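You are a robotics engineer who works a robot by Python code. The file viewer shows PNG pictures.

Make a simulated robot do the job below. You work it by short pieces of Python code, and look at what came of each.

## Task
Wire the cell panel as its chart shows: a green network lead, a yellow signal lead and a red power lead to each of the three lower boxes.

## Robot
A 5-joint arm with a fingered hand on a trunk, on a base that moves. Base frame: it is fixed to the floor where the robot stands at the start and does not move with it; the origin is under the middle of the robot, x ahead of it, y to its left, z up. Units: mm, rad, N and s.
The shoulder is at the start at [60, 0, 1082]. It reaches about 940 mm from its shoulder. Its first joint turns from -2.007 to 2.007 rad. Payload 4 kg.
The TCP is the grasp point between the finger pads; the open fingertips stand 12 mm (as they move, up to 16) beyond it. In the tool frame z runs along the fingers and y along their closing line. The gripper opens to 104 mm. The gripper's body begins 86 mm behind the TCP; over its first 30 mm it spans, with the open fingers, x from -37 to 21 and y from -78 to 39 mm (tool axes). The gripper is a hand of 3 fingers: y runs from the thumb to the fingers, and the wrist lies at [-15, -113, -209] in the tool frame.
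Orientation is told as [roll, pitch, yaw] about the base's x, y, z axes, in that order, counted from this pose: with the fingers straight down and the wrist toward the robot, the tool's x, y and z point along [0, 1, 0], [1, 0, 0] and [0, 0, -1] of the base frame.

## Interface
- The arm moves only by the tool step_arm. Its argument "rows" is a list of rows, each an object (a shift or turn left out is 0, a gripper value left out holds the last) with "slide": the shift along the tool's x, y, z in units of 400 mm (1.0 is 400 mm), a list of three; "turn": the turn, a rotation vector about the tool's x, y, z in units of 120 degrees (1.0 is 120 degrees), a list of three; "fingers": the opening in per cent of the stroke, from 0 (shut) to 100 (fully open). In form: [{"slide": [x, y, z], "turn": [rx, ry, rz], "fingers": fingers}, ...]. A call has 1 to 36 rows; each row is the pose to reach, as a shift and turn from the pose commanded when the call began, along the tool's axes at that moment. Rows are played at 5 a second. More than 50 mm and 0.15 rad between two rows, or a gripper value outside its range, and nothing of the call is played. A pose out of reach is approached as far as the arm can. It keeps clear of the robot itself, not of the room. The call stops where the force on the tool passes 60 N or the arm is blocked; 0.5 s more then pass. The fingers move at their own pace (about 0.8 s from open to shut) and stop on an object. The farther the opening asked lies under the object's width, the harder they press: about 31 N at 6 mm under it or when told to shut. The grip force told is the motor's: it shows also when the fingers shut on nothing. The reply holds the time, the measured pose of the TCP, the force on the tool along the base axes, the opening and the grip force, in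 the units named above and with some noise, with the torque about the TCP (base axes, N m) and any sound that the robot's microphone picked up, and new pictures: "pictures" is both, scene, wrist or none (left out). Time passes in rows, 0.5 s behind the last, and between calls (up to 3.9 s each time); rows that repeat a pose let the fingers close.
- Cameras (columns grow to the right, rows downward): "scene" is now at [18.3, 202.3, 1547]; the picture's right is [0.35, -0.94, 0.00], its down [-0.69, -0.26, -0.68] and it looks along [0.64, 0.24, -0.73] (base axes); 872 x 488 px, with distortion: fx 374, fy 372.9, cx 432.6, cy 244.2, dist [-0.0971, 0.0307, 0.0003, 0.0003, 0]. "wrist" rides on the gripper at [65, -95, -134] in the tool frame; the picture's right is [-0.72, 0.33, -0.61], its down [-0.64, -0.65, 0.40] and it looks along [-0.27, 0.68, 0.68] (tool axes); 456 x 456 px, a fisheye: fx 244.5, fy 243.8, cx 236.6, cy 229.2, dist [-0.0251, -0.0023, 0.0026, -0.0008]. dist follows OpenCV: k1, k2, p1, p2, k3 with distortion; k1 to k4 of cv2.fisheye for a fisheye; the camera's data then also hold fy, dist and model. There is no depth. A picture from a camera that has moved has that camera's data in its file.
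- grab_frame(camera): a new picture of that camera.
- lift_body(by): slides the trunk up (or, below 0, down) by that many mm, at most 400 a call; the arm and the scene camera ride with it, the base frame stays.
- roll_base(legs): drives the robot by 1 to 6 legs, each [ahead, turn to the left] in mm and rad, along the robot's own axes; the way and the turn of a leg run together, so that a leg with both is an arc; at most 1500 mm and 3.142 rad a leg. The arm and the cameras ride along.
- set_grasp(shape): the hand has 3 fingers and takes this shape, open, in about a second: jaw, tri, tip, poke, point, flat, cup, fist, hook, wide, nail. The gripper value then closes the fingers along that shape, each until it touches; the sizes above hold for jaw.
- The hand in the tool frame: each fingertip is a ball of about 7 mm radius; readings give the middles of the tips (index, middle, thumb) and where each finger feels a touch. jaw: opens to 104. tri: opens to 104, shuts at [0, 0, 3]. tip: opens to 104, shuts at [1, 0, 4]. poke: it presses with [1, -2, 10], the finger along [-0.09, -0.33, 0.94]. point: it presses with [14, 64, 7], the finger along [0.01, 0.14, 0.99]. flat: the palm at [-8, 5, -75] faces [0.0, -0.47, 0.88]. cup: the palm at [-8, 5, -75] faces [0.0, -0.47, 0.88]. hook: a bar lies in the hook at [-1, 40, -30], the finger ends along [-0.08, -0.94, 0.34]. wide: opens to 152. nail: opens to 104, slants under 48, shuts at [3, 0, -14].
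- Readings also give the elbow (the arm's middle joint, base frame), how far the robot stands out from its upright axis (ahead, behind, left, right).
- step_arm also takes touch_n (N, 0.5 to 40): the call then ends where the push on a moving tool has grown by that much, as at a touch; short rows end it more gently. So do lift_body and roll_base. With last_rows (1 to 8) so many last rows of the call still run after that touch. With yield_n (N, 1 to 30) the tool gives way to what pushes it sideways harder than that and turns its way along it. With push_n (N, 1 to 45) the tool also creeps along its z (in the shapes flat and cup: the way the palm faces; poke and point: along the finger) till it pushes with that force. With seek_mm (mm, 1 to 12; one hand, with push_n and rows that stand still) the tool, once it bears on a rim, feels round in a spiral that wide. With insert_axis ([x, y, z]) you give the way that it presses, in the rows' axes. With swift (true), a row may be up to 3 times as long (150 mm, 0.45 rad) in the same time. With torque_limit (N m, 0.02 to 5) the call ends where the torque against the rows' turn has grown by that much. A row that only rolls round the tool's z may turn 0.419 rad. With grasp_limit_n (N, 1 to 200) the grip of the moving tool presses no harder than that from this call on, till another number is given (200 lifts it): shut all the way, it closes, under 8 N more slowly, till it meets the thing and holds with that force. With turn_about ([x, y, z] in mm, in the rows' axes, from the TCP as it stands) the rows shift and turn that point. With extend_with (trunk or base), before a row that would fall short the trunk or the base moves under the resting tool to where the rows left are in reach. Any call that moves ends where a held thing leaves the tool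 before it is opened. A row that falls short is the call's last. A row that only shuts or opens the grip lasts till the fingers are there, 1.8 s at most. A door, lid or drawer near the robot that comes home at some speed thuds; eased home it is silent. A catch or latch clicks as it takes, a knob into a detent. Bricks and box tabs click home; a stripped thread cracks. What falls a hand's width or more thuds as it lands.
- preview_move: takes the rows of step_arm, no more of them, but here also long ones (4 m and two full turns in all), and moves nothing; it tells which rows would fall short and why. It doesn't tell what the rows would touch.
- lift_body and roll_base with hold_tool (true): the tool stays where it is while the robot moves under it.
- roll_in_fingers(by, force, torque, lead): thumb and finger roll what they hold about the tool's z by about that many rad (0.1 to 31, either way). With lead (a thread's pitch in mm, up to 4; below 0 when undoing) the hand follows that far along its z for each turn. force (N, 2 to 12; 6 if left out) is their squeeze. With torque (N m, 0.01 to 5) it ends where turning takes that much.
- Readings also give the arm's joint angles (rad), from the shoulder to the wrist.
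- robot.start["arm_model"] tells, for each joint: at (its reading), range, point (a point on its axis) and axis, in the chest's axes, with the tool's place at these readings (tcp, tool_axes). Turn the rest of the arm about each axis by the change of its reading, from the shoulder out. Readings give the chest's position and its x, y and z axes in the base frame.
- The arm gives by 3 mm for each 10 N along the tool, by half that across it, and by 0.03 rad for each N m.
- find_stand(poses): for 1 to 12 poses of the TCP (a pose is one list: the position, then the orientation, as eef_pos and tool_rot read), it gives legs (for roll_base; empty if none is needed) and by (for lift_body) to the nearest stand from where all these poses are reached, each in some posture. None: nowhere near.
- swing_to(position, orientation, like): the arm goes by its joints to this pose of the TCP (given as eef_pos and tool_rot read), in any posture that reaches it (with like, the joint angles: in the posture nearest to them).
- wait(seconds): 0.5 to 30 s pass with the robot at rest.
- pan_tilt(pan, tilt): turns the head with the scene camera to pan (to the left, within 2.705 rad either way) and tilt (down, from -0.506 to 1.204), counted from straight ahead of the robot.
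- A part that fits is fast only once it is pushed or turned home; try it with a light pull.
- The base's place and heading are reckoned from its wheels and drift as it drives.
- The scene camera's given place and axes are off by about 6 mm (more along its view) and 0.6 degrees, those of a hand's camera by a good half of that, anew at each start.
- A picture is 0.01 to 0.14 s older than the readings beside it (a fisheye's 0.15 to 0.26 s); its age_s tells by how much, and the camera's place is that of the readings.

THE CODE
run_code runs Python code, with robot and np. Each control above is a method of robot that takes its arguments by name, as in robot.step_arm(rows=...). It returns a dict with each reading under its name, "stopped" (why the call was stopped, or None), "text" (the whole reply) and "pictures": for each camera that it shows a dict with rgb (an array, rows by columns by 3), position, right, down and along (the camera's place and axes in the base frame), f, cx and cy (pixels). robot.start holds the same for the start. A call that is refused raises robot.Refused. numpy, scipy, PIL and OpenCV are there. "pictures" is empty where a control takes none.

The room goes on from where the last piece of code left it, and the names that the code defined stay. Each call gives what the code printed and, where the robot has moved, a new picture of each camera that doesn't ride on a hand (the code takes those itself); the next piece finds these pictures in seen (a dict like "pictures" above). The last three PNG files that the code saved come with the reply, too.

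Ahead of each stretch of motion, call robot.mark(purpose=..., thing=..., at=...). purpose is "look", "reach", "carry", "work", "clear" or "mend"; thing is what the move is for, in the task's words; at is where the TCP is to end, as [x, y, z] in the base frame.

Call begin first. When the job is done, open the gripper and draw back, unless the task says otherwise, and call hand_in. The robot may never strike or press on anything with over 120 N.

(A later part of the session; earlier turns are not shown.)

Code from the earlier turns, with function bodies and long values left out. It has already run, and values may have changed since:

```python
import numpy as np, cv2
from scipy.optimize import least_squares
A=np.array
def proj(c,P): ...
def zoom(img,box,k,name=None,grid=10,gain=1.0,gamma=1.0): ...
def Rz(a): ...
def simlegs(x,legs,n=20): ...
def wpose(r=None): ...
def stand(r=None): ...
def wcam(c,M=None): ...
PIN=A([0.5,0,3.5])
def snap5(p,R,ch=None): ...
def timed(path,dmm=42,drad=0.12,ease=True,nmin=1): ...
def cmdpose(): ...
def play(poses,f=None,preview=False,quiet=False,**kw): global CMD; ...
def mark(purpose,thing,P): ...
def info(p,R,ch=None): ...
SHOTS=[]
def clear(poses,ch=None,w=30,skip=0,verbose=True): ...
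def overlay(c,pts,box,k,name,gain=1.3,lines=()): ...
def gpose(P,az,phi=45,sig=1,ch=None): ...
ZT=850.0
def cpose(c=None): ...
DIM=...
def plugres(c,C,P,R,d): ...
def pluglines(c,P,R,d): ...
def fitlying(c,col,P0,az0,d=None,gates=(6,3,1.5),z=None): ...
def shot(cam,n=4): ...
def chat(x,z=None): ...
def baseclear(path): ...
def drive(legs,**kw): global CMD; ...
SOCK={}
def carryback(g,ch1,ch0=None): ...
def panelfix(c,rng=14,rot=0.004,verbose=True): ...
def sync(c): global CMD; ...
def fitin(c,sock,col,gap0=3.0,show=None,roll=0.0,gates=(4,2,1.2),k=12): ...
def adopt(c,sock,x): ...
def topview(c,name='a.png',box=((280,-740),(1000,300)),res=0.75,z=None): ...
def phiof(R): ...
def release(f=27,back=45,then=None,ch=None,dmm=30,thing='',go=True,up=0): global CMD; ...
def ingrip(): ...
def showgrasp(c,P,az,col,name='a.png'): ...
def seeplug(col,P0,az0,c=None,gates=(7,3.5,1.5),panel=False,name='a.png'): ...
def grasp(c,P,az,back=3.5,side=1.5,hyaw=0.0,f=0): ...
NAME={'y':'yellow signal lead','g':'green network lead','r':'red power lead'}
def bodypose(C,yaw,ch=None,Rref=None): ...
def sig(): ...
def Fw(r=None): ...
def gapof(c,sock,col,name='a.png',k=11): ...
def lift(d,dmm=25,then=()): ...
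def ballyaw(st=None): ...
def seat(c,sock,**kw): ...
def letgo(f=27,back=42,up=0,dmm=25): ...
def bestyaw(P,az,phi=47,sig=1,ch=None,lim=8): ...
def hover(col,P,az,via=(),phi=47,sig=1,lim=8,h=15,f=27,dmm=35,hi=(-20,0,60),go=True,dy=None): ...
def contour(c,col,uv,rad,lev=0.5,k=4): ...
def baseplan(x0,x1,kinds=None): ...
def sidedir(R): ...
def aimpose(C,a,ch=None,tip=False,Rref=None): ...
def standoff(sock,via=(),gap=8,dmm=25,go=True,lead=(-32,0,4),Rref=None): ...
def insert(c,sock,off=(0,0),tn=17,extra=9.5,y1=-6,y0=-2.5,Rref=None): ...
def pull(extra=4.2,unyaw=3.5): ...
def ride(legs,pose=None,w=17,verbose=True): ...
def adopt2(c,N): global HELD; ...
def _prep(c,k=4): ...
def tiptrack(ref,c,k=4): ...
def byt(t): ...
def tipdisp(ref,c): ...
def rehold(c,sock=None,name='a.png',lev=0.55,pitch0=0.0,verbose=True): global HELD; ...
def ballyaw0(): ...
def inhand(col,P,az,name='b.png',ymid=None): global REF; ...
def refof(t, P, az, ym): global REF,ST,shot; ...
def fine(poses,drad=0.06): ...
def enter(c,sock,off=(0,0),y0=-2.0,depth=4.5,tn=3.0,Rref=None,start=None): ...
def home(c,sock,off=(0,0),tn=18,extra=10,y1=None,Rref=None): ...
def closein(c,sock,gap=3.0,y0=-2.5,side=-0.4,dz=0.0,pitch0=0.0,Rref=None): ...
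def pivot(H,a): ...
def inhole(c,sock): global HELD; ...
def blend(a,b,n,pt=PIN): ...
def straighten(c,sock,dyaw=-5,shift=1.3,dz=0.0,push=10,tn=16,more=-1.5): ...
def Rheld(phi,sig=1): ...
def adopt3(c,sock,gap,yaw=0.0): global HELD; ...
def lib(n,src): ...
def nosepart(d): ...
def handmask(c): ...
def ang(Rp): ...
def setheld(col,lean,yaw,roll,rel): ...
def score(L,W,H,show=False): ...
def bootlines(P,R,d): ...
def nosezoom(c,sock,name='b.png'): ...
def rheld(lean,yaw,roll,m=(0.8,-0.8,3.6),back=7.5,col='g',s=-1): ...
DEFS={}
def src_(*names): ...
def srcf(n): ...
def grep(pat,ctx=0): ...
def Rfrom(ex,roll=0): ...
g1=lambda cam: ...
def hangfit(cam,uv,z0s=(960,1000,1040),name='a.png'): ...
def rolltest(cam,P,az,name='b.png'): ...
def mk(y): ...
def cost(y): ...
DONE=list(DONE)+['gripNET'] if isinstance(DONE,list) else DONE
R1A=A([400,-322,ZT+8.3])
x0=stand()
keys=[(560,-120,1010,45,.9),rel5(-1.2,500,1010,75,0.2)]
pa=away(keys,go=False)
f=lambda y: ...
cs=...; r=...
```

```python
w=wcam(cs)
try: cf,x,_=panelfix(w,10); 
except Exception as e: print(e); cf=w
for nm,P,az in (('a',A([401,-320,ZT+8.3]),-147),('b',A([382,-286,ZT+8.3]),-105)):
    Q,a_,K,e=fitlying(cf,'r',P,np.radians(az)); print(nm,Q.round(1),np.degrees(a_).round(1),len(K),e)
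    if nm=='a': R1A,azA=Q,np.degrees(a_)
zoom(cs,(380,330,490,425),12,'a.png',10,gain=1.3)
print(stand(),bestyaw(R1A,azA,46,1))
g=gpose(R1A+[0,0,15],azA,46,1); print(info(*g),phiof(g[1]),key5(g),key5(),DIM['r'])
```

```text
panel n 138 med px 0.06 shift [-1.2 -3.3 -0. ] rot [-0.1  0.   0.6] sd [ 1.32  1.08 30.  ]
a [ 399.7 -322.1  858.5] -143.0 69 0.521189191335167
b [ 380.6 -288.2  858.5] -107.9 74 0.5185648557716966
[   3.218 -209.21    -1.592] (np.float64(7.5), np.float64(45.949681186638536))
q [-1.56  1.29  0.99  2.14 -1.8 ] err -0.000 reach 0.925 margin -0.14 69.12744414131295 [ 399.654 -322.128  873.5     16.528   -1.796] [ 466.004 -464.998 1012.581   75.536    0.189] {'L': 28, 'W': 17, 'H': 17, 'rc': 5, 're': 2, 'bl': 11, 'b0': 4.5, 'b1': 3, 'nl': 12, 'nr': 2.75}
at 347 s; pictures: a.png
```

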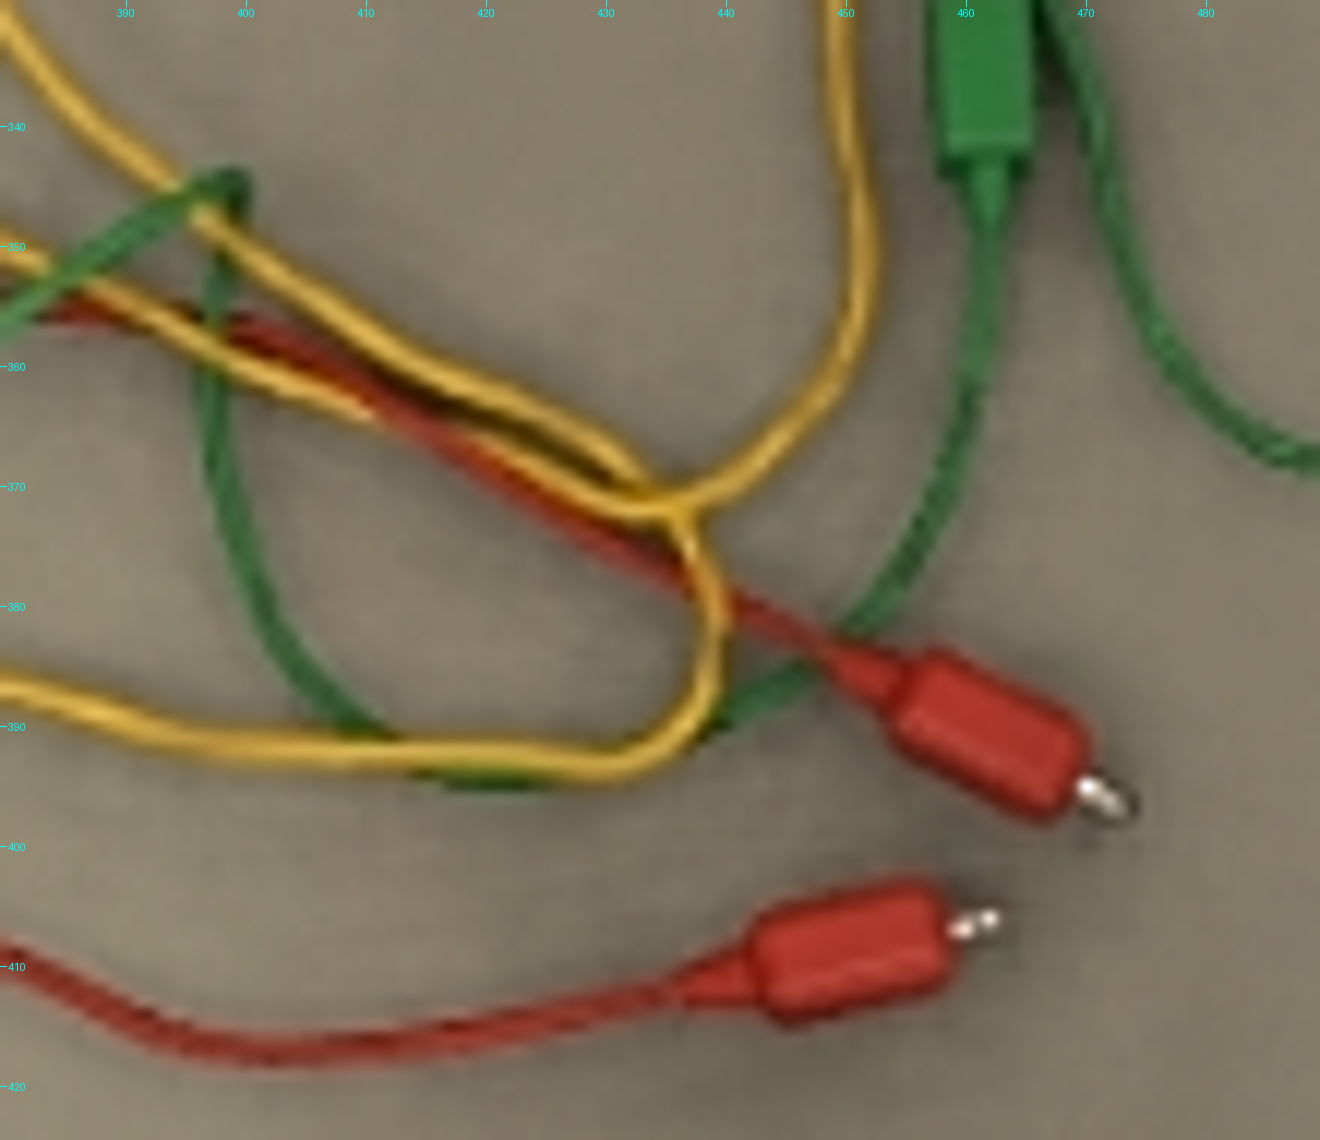

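```python
lib(48,'''
def betaof(R,p=None,ch=None):
    a=R@AT
    if p is None: return np.degrees(np.arcsin(-a[2]))
    ch=ch or wchest(); W=p+R@WT-ch[0]-ch[1]@JP[1]; return np.degrees(np.arctan2(-a[2],a[:2]@unit(W[:2])))
def key5(pose=None,ch=None):
    p,R=pose or cmdpose(); return np.r_[p+R@PIN,betaof(R,p,ch),wik(p,R,ch)[0][4]]
def levelaz(P,az,phi=46,sig=1,ch=None): return flatpose(A(P,float),phi,az,sig,ch)[2]
def slidefor(P,az,phi=46,sig=1,rng=(-150,150)):
    """how far to roll straight ahead so that the level pinch has that lean"""
    x0=stand(); return brentq(lambda d:(levelaz(P,az,phi,sig,chat(simlegs(x0,[[d,0]],2)[-1]))-az+180)%360-180,*rng)
''')
d_=slidefor(R1A,azA); print(d_)
ch=chat(simlegs(stand(),[[d_,0]],2)[-1]); p0=carryback(cmdpose(),chat(stand()),ch)
g=flatpose(R1A+Rz(np.radians(azA))@A([-3.5,0,17]),46,azA,1,ch)[:2]; k=key5(g,ch); print(k,info(*g,ch),key5(p0,ch))
keys=[(430,-360,985,110,-1.2),(k[0]+14,k[1]+10,k[2]+45,k[3]-3,k[4]+.05),k]
pa=timed(path5(keys,ch=ch,start=p0),dmm=35,drad=.14); clear(pa,ch=ch,w=27); print(len(pa))
HELD=fakeheld('r',46,1); gi=aimpose(SOCK['gripPWR']+[-8,0,0],-2.5,ch=ch,tip=True); print(np.degrees(gi[2]),key5(gi[:2],ch),info(*gi[:2],ch)); clear([gi[:2]],ch=ch,w=17)
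```

```text
-52.80978776224225
[ 402.448 -320.021  875.5    146.307   -2.097] q [-1.44  1.05  1.23  1.84 -2.1 ] err 0.000 reach 0.873 margin 0.16 [ 467.128 -412.2   1012.581   75.536    0.189]
clear {'table': (18.5, 23, 1), 'boxes': (30.0, 21, 16)} qmargin 0.13 reach 0.876
24
43.21274318622899 [ 653.55  -279.021  895.998   56.424    1.998] q [-1.45  0.66  1.77  0.12  2.  ] err 0.000 reach 0.711 margin 0.50
clear {'table': (23.7, 0, 8), 'boxes': (25.5, 0, 1)} qmargin 0.50 reach 0.711
at 347 s; pictures: none, as the robot has not moved
```

```python
mark('reach',NAME['r'],R1A); r=drive([[d_,0]])
print(levelaz(R1A,azA))
g=flatpose(R1A+Rz(np.radians(azA))@A([-3.5,0,18]),46,azA,1)[:2]; k=key5(g)
keys=[(430,-360,985,110,-1.2),(k[0]+12,k[1]+9,k[2]+42,k[3]-3,k[4]+.05),k]
pa=timed(path5(keys),dmm=35,drad=.14); b,qm,rm=clear(pa,w=27)
assert qm>.05 and b['boxes'][0]>15
r=play(pa,f=27)
c,P,az=seeplug('r',R1A,azA); zoom(c,(0,0,456,456),2,'b.png',50,gain=1.2)
```

```text
t 348.7 pinch [ 468.  -412.3 1011.9] F [-0.7  0.9  0.8] M [-0.01 -0.01  0.01] w 29.8 g 0.1 tips [[0.0, 21.5, 4.2], [-8.8, -4.5, -48.0], [-0.6, -22.0, 2.8]] stop None
    stops so far: 1
stand [   6.127 -156.975   -1.593] wanted [   4.341 -156.412   -1.592]
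-142.9452279506765
clear {'table': (19.5, 23, 1), 'boxes': (31.5, 21, 16)} qmargin 0.14 reach 0.871
t 353.9 pinch [ 402.8 -321.7  876.3] F [-0.   0.4 -0.1] M [-0.02 -0.05  0.01] w 29.8 g 0.0 tips [[0.0, 21.5, 4.2], [-8.8, -4.5, -48.0], [-0.6, -22.0, 2.8]] stop None
    joints allow a turn about the tool's z of: [0.0, 0.0]
    stops so far: 1
    err to aim [ 0.3 -1.7 -0.2] [ 0.03 -0.04  0.02]
plug [ 404.6 -318.9  858.5] az -145.6 n 58 e 0.22 pinch rel [ 2.7  1.2 17.2] phi 45.8 hand az -142.4
at 354 s; pictures: scene, a.png, b.png
```

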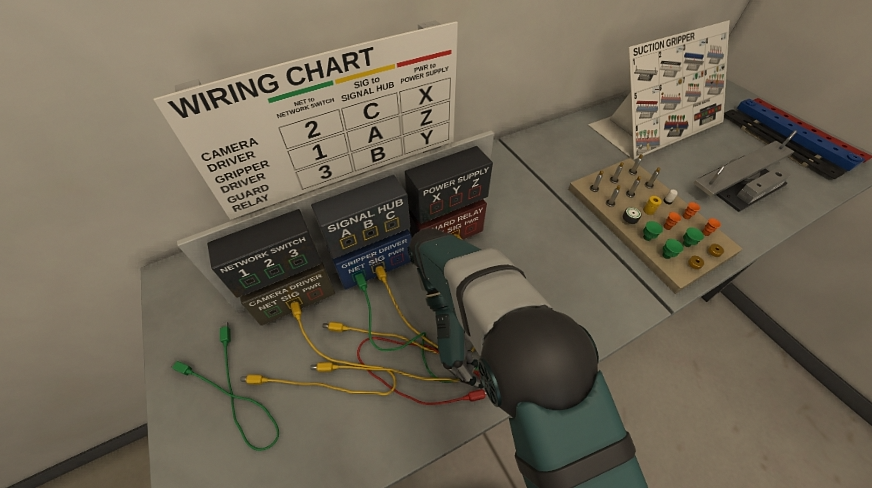

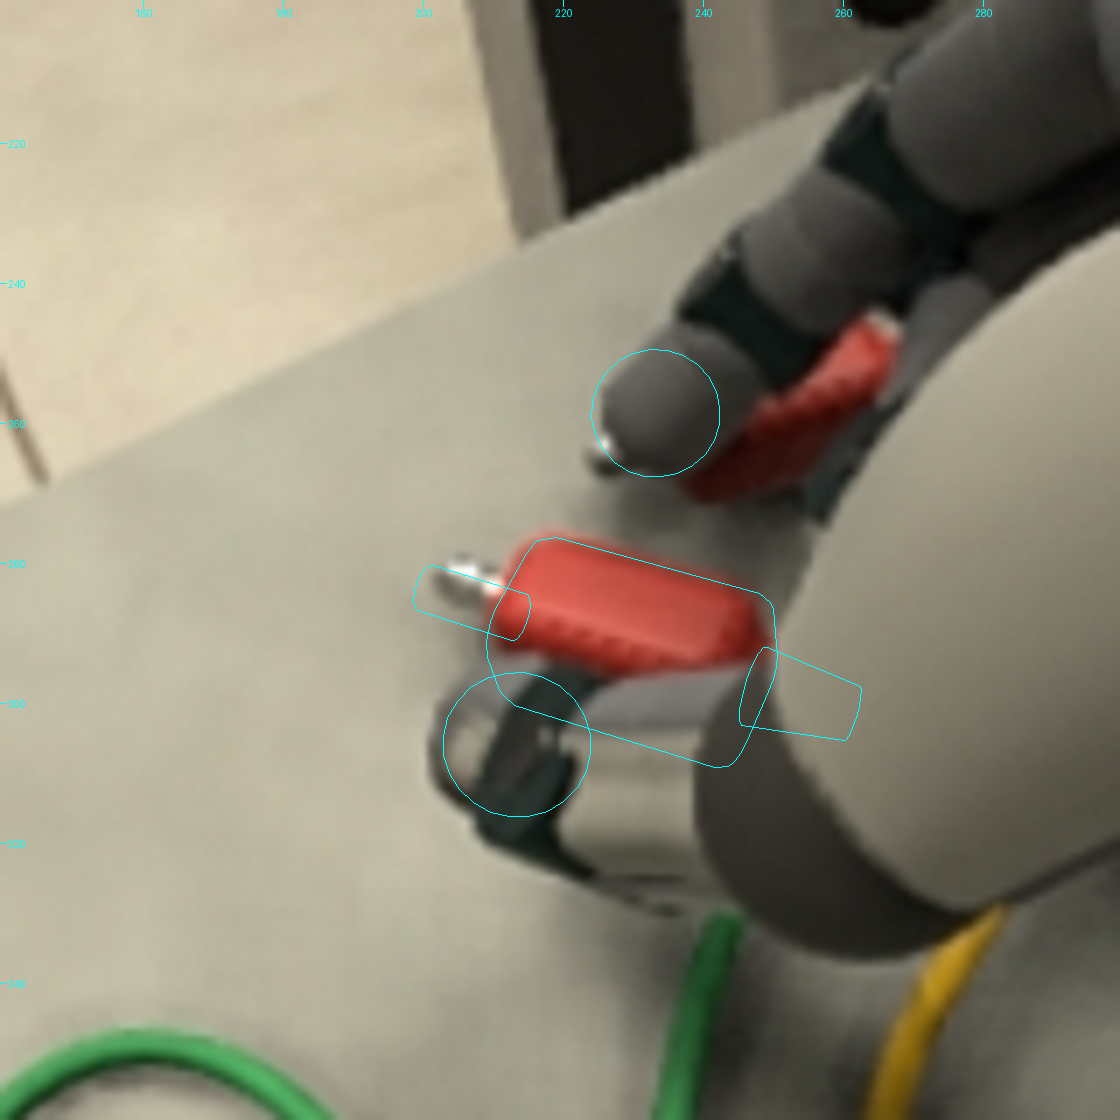

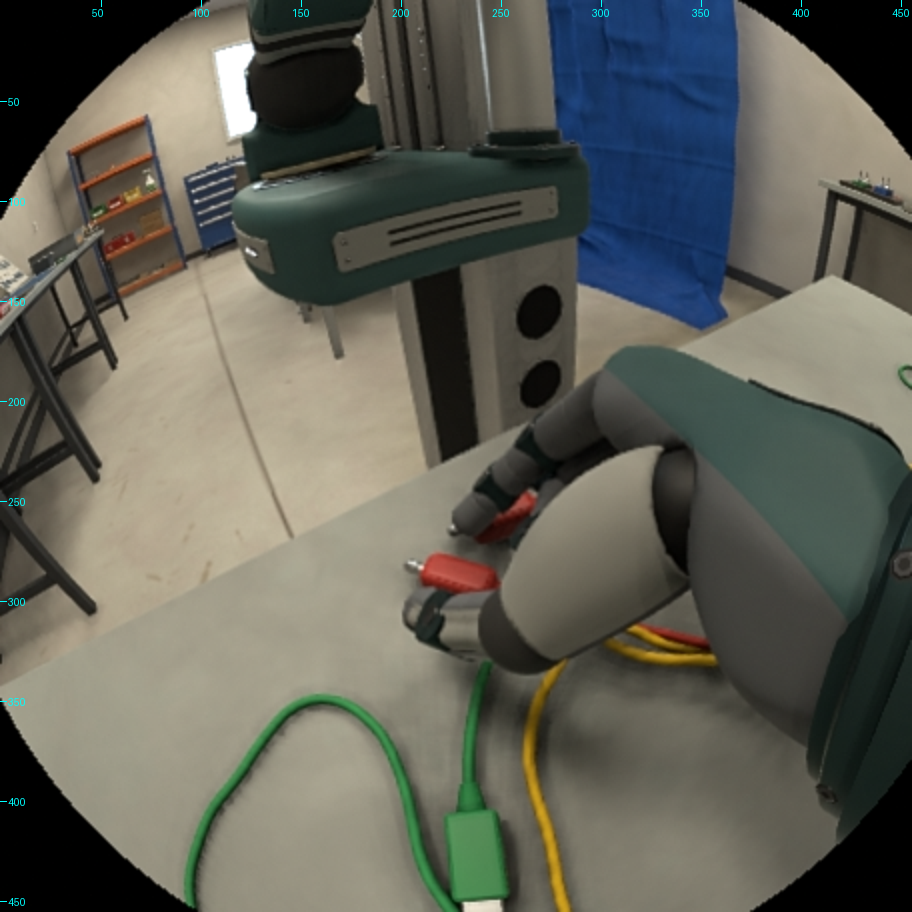

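```python
print(DIM['y'])
DIM['r']=dict(DIM['y'],nl=9.5,nr=2.75)
for nm,P0,az in (('a',R1A,azA),('b',A([381,-288,ZT+8.2]),-108)):
    Q,a_,K,e=fitlying(cf,'r',P0,np.radians(az)); print(nm,Q.round(1),np.degrees(a_).round(1),len(K),e)
    I=overlay(cf,[Q],(432,378,482,422),20,None,lines=pluglines(cf,Q,Rz(a_),DIM['r']),gain=1.3)
    if nm=='b': I.save('c.png'); R1B,azB=Q,np.degrees(a_)
    else: I.save('b.png')
c,P,az=seeplug('r',P,-145,c=c)
```

```text
{'L': 30, 'W': 16.3, 'H': 16.3, 'rc': 5.4, 're': 4.4, 'bl': 10, 'b0': 5.2, 'b1': 3.0, 'nl': 11.5, 'nr': 4.9}
a [ 399.6 -321.2  858.2] -144.9 70 0.3592310656633166
b [ 381.6 -288.2  858.2] -106.6 74 0.36530330419897455
plug [ 403.7 -318.2  858.2] az -146.2 n 60 e 0.18 pinch rel [ 2.3  2.2 17.5] phi 45.8 hand az -142.4
at 354 s; pictures: b.png, c.png, a.png
```

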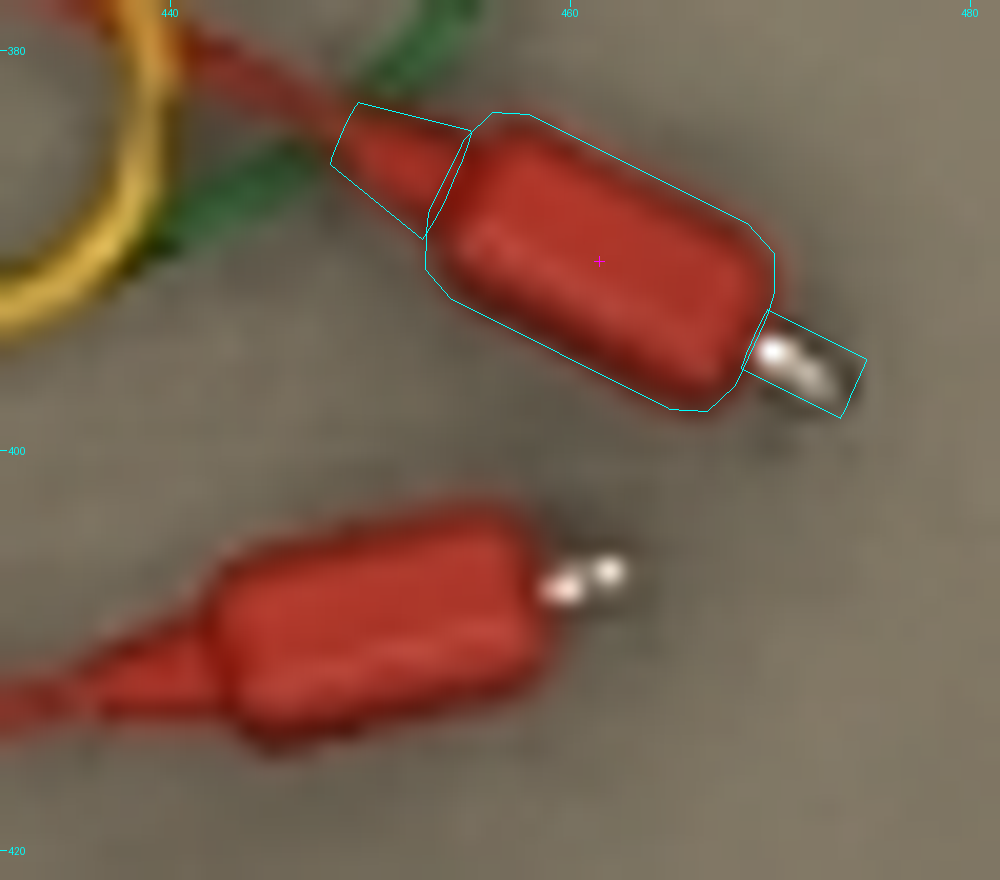

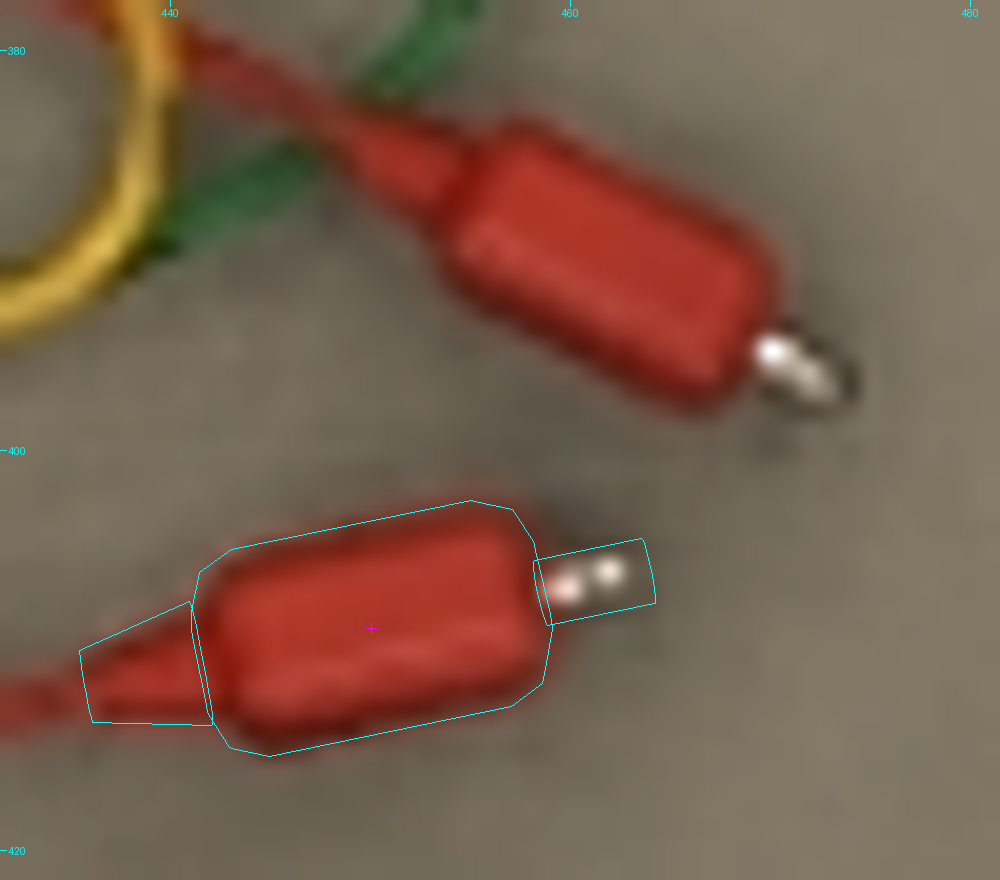

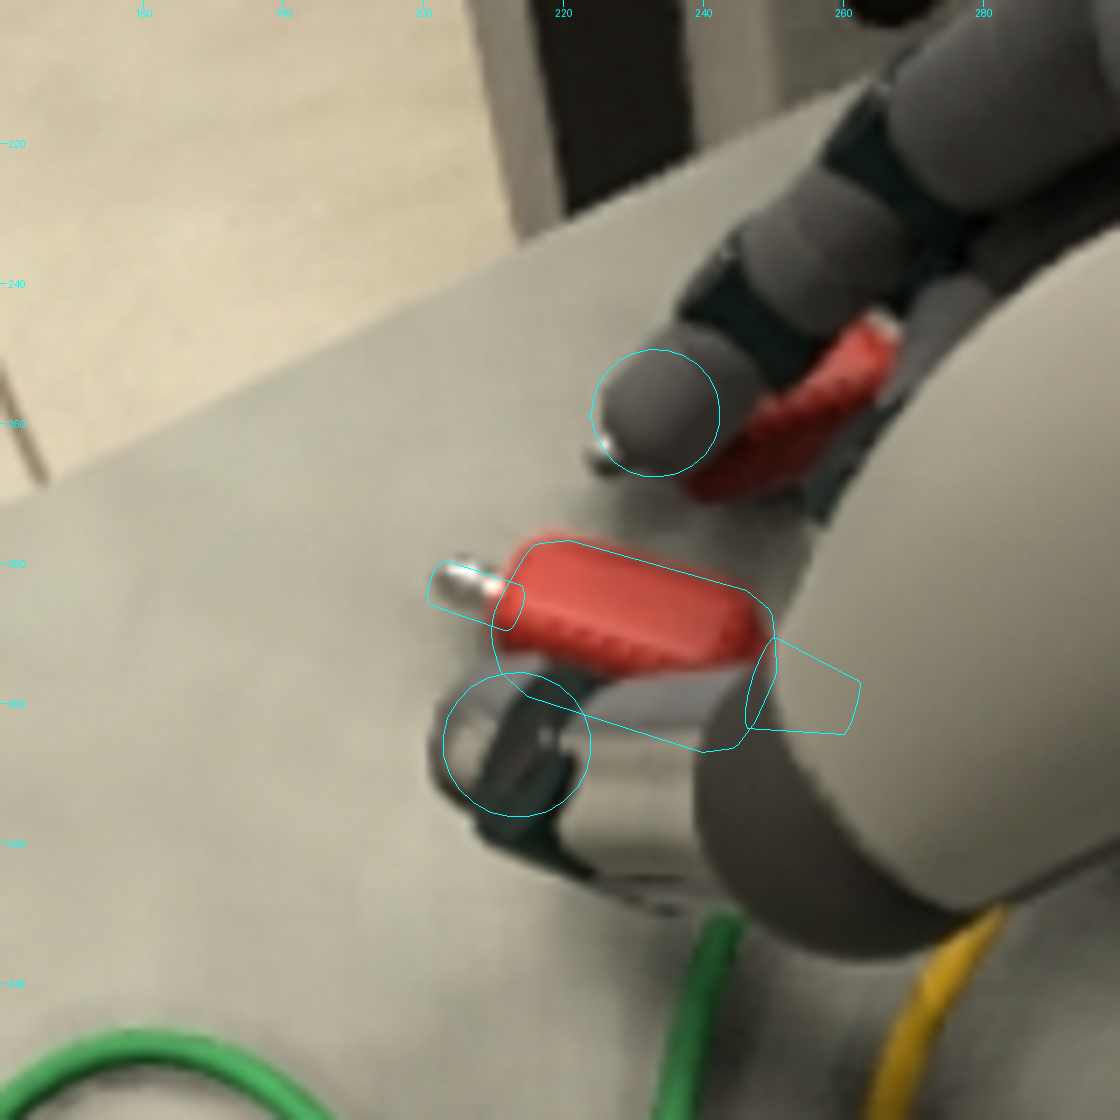

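```python
lib(49,'''
def descend(c,P,az,back=3.5,side=0.5,hyaw=0.0,tn=2.0,f=None):
    sync(c); p,R=c['tool']; Rp=Rz(az); tgt=P+Rp@A([-back,0,0])+R[:,1]*-side; z0=(p+R@PIN)[2]
    zs=[z0]
    while zs[-1]>ZT+3: zs.append(zs[-1]-np.clip((zs[-1]-ZT-10.5)*.4,1.5,4.0))
    poses=[]
    for z in zs[1:]:
        t=min(1,(z0-z)/max(z0-ZT-19,2)); Pn=(p+R@PIN)*(1-t)+tgt*t; Pn[2]=z; Ri=Rz(hyaw*t)@R
        poses.append(fit5(Pn,Ri,Ri[:,1])[:2])
    print('lean -> %.1f'%phiof(poses[-1][1]))
    r=play(poses,f=f,touch_n=tn); return bool(r['stopped']) and (wpose()[0]+R@PIN)[2]<ZT+13
''')
az=np.radians(-145.3)
ok=descend(c,P,az,back=3.5,side=1.2,hyaw=np.radians(-1.0),f=23)
if ok:
    r=shut(200); c=shot('wrist'); zoom(c,(140,215,280,335),7,'b.png',20,gain=1.3); print(key5(wpose()))
```

```text
lean -> 49.3
t 355.1 pinch [ 407.4 -316.6  869.1] F [-0.1 -0.   0.9] M [0.01 0.01 0.02] w 23.6 g 0.1 tips [[-1.2, 22.4, 3.3], [-8.8, -4.3, -47.6], [-0.2, -18.8, 3.5]] stop stopped in row 4: the force on the tool changed by as much as was asked; the commanded pose now lies on the row's line, as far along as the tool got
    touch: [[-4.0, 18.6, 8.0], -, -]
    joints allow a turn about the tool's z of: [0.0, 0.0]
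    stops so far: 1
    stopped in row 4: the force on the tool changed by as much as was asked; the commanded pose now lies on the row's line, as far along as the tool got
    err to aim [ 0.1  0.6 16.5] [-0.05  0.04  0.11]
at 355 s; pictures: scene
```

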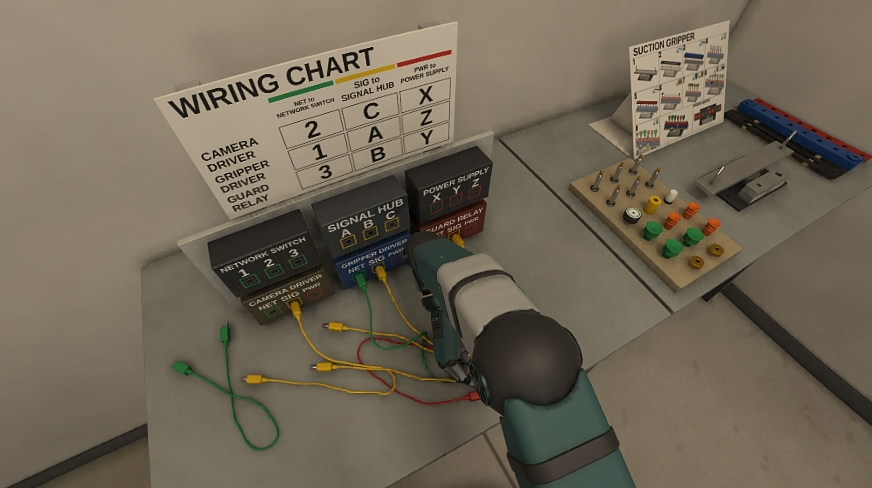

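```python
c0=c; c=shot('wrist'); c['fix']=wcam(c); c['tool']=cpose(c); showgrasp(c,P,az,'r','a.png'); print(c['tool'][0]+c['tool'][1]@PIN); zoom(c,(0,0,456,456),2,'b.png',50,gain=1.2)
```

```text
[ 407.782 -317.096  869.651]
at 355 s; pictures: a.png, b.png
```

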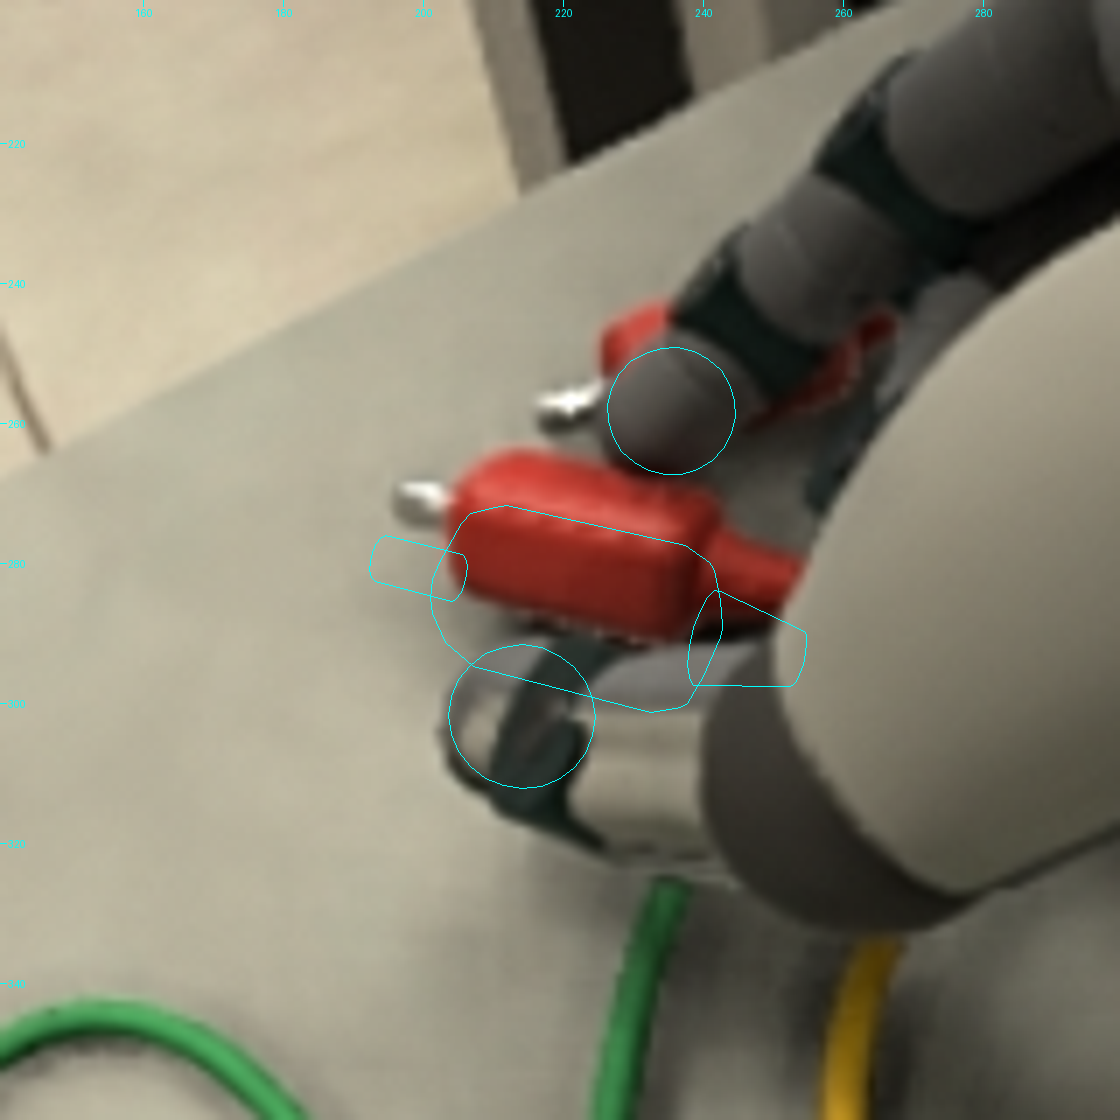

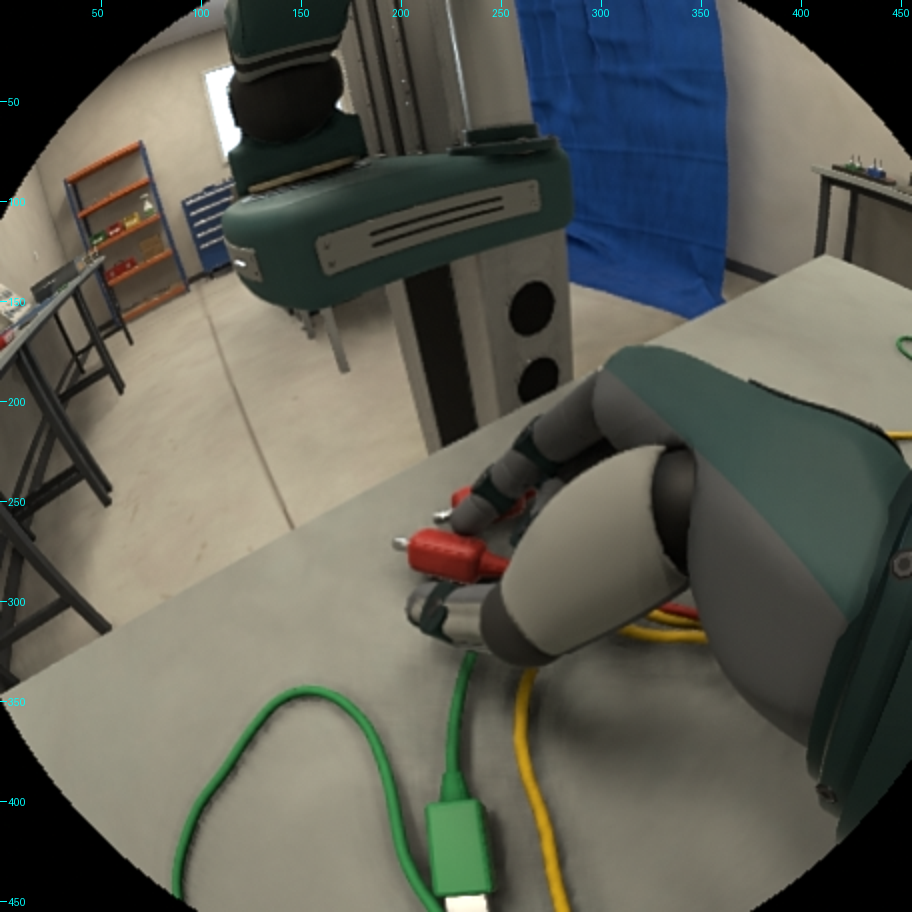

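```python
mark('mend',NAME['r'],P); p,R=cmdpose(); b=snap5(p+[0,0,6]+R[:,1]*1.5,R)
r=play([b],f=27)
c,P2,az2=seeplug('r',P+R[:,1]*2,-145)
```

```text
t 356.4 pinch [ 406.3 -314.5  875.6] F [-0.6  1.3 -0.5] M [0.01 0.01 0.02] w 25.7 g 0.1 tips [[0.9, 20.9, 4.0], [-8.8, -4.3, -47.6], [0.9, -21.0, 2.4]] stop None
    joints allow a turn about the tool's z of: [0.0, 0.0]
    stops so far: 1
    err to aim [-0.2  1.   0.5] [-0.13  0.02  0.01]
plug [ 400.6 -313.2  858.2] az -145.0 n 69 e 0.28 pinch rel [-4.   3.6 17.3] phi 49.3 hand az -143.2
at 356 s; pictures: scene, a.png
```

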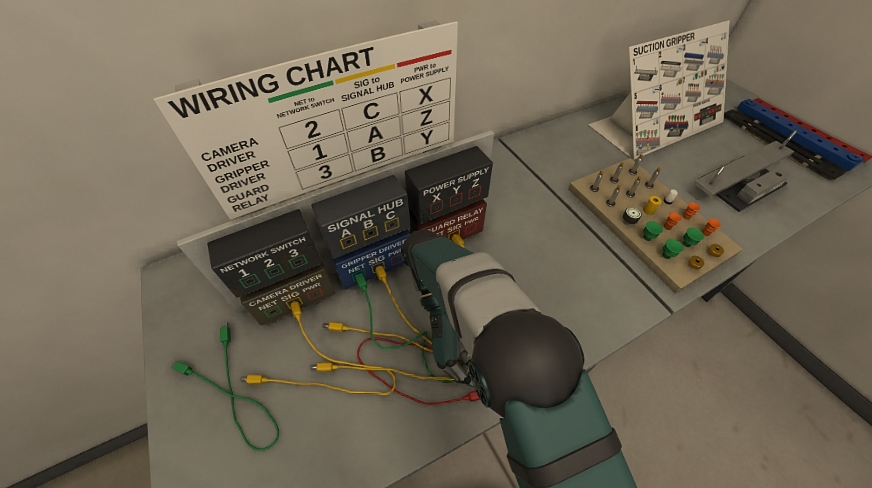

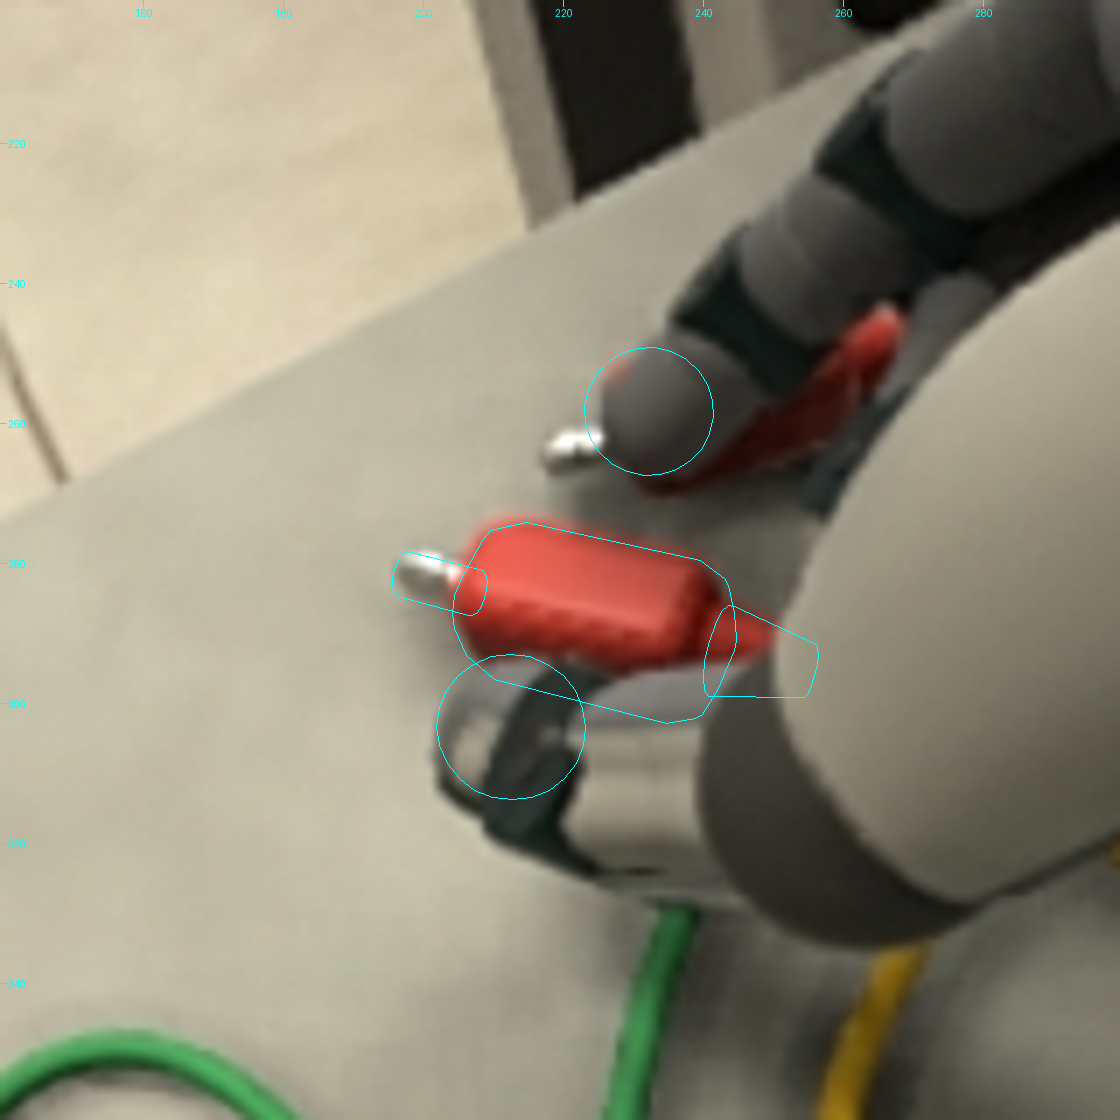

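```python
def fitdims(cam,col,P,az,rad=16):
    d0=dict(DIM[col]); C=contour(cam,col,proj(cam,P),rad)
    def mk(x):
        d=dict(d0,L=x[3],W=x[4],H=x[4],rc=d0['rc']*x[4]/16.3,re=x[5]); return A([x[0],x[1],ZT+x[4]/2]),Rz(x[2]),d
    x=A([P[0],P[1],np.radians(az),d0['L'],d0['W'],d0['re']])
    for g in (2,1.2,.8):
        K=C[np.abs(plugres(cam,C,*mk(x)))<g]; s=least_squares(lambda y:np.r_[plugres(cam,K,*mk(y)),(y[5]-4)*.3],x,loss='cauchy',f_scale=g/3,x_scale=[1,1,.05,1,1,1]); x=s.x
    print(col,x[:2].round(1),'az %.1f L %.1f W %.1f re %.1f n %d e %.2f'%(np.degrees(x[2]),x[3],x[4],x[5],len(K),np.abs(s.fun).mean())); return x
for col,P0,a in (('r',A([399.6,-321.2,858]),-145),('r',R1B,-106),('y',A([598,65,858]),55),('y',A([560,-62,858]),65),('y',A([628,-108,858]),55)): fitdims(cf,col,P0,a)
cl=[s for s in SHOTS if s['model']!='fisheye' and abs(s['st']['clock']-300)<2][-1]; wl=wcam(cl,cl['M'])
for col,P0,a in (('r',A([914,80,858]),100),('r',A([873,70,858]),100),('y',A([596,60,858]),55)):
    Q,a_,K,e=fitlying(wl,col,P0,np.radians(a)); fitdims(wl,col,Q,np.degrees(a_))
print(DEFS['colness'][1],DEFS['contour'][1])
```

```text
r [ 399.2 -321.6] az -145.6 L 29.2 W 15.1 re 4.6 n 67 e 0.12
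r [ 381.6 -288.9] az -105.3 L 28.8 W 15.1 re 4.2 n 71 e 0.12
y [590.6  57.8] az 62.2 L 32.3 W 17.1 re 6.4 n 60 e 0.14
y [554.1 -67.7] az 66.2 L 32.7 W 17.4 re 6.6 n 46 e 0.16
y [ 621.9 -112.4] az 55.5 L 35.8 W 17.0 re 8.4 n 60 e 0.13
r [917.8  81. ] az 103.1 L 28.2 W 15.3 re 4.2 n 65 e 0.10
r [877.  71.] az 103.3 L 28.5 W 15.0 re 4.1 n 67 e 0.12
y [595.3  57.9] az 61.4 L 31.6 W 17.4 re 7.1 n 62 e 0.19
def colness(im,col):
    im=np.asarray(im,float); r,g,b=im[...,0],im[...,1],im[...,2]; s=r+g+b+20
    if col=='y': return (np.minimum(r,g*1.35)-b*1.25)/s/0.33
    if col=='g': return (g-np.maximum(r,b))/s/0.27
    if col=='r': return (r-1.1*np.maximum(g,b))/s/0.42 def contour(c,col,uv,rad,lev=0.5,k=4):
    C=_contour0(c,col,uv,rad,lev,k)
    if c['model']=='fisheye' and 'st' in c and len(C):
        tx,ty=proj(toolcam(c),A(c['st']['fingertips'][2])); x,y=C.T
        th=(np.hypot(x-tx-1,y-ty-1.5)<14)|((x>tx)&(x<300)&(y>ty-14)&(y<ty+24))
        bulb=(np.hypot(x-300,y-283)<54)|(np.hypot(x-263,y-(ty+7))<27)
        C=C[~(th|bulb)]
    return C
at 356 s; pictures: none, as the robot has not moved
```

```python
DIM['r']=dict(L=28,W=14.7,H=14.7,rc=4.8,re=3.8,bl=10,b0=4.7,b1=2.6,nl=9.8,nr=2.75)
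c,P,az=seeplug('r',P2,-145,c=c,name='b.png')
ok=descend(c,P,az,back=3.2,side=-0.3,hyaw=0.0)
if ok:
    r=shut(200); c=shot('wrist'); zoom(c,(140,215,280,335),7,'a.png',20,gain=1.3); print(key5(wpose()))
```

```text
plug [ 398.4 -312.8  857.4] az -144.7 n 74 e 0.19 pinch rel [-5.6  5.2 18.1] phi 49.3 hand az -143.2
lean -> 50.3
t 358.7 pinch [ 401.8 -310.8  859.6] F [-0.3  0.1  0.1] M [ 0.    0.   -0.01] w 29.4 g 0.1 tips [[0.9, 20.9, 4.0], [-8.8, -4.3, -47.6], [0.3, -21.6, 3.6]] stop stopped in row 9: the force on the tool changed by as much as was asked; the commanded pose now lies on the row's line, as far along as the tool got
    joints allow a turn about the tool's z of: [0.0, 0.0]
    stops so far: 1
    stopped in row 9: the force on the tool changed by as much as was asked; the commanded pose now lies on the row's line, as far along as the tool got
    err to aim [ 0.9 -0.1  7.1] [ 0.06  0.29 -0.13]
t 360.2 pinch [ 402.2 -312.   857.6] F [ 0.3  0.4 -0.2] M [ 0.03 -0.03 -0.02] w 11.4 g 13.4 tips [[0.8, 14.4, 3.7], [-9.1, -3.1, -51.6], [-0.8, -11.3, 3.2]] stop None
    touch: [[1.7, 10.0, 3.4], -, [0.2, -7.3, 3.4]]
    joints allow a turn about the tool's z of: [0.0, 0.0]
    stops so far: 1
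    err to aim [ 0.4 -1.2 -2.2] [0. 0. 0.]
[ 402.156 -312.007  857.643  149.577   -2.033]
at 360 s; pictures: scene, b.png, a.png
```

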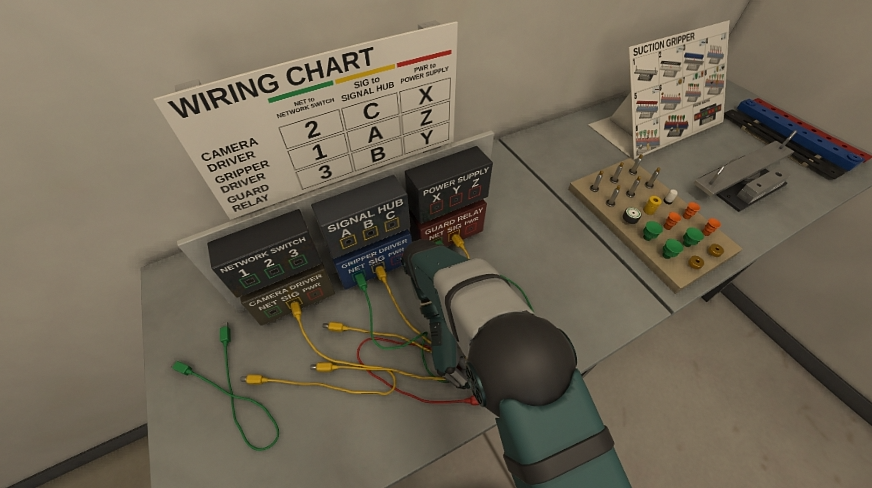

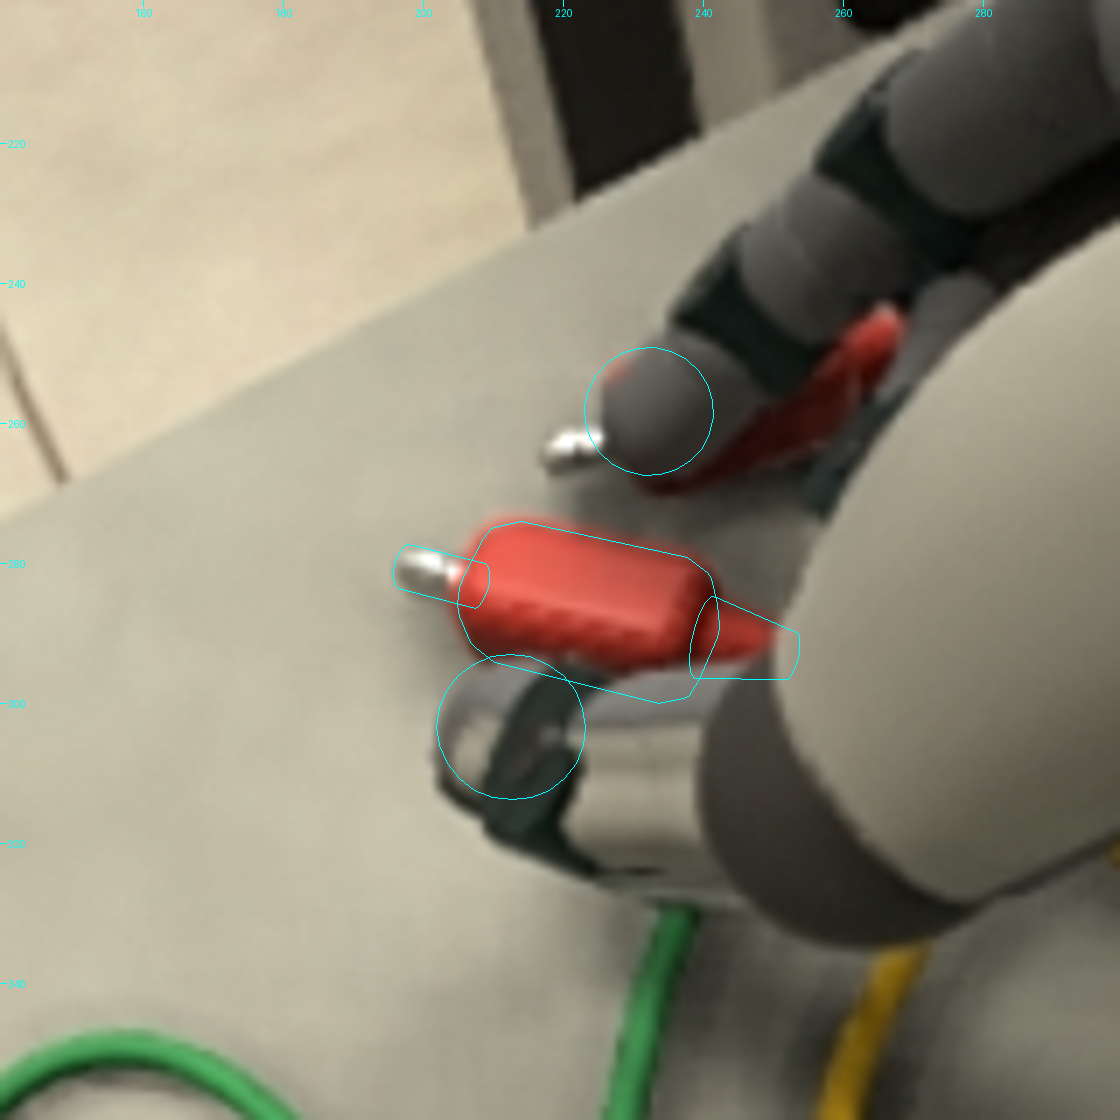

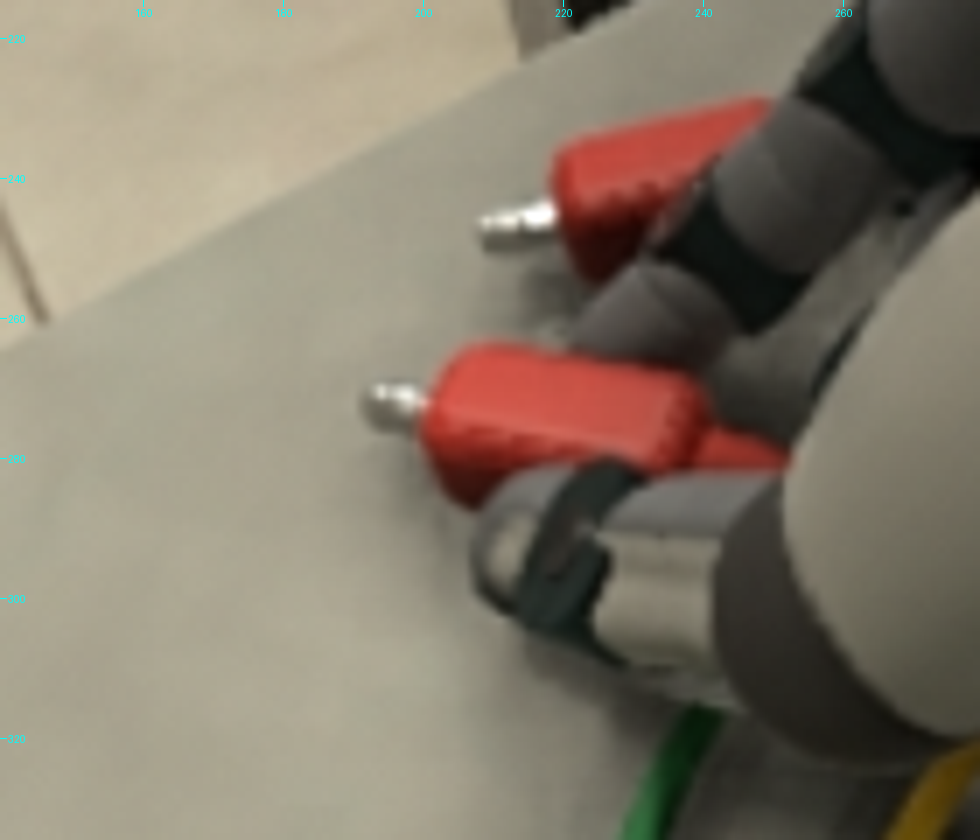

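```python
c=inhand('r',P,az,name='a.png'); print(heldinfo(),HELD['P'])
print(DEFS['nosepart'][1])
```

```text
held: pinch rel [-1.9  1.2 -0.8] yaw in hand 0.5 dyaw 1.8 n 88 e 0.40 phi 50.5 ym 1.2
lean 50.5 yaw 0.5 roll -0.1 pinch rel [-1.9  1.2 -0.8] [2.356 1.198 4.499]
pose of the plug, just pinched and still flat on the table, in the tool frame (col, P, az, name='b.png', ymid=None)
at 360 s; pictures: a.png
```

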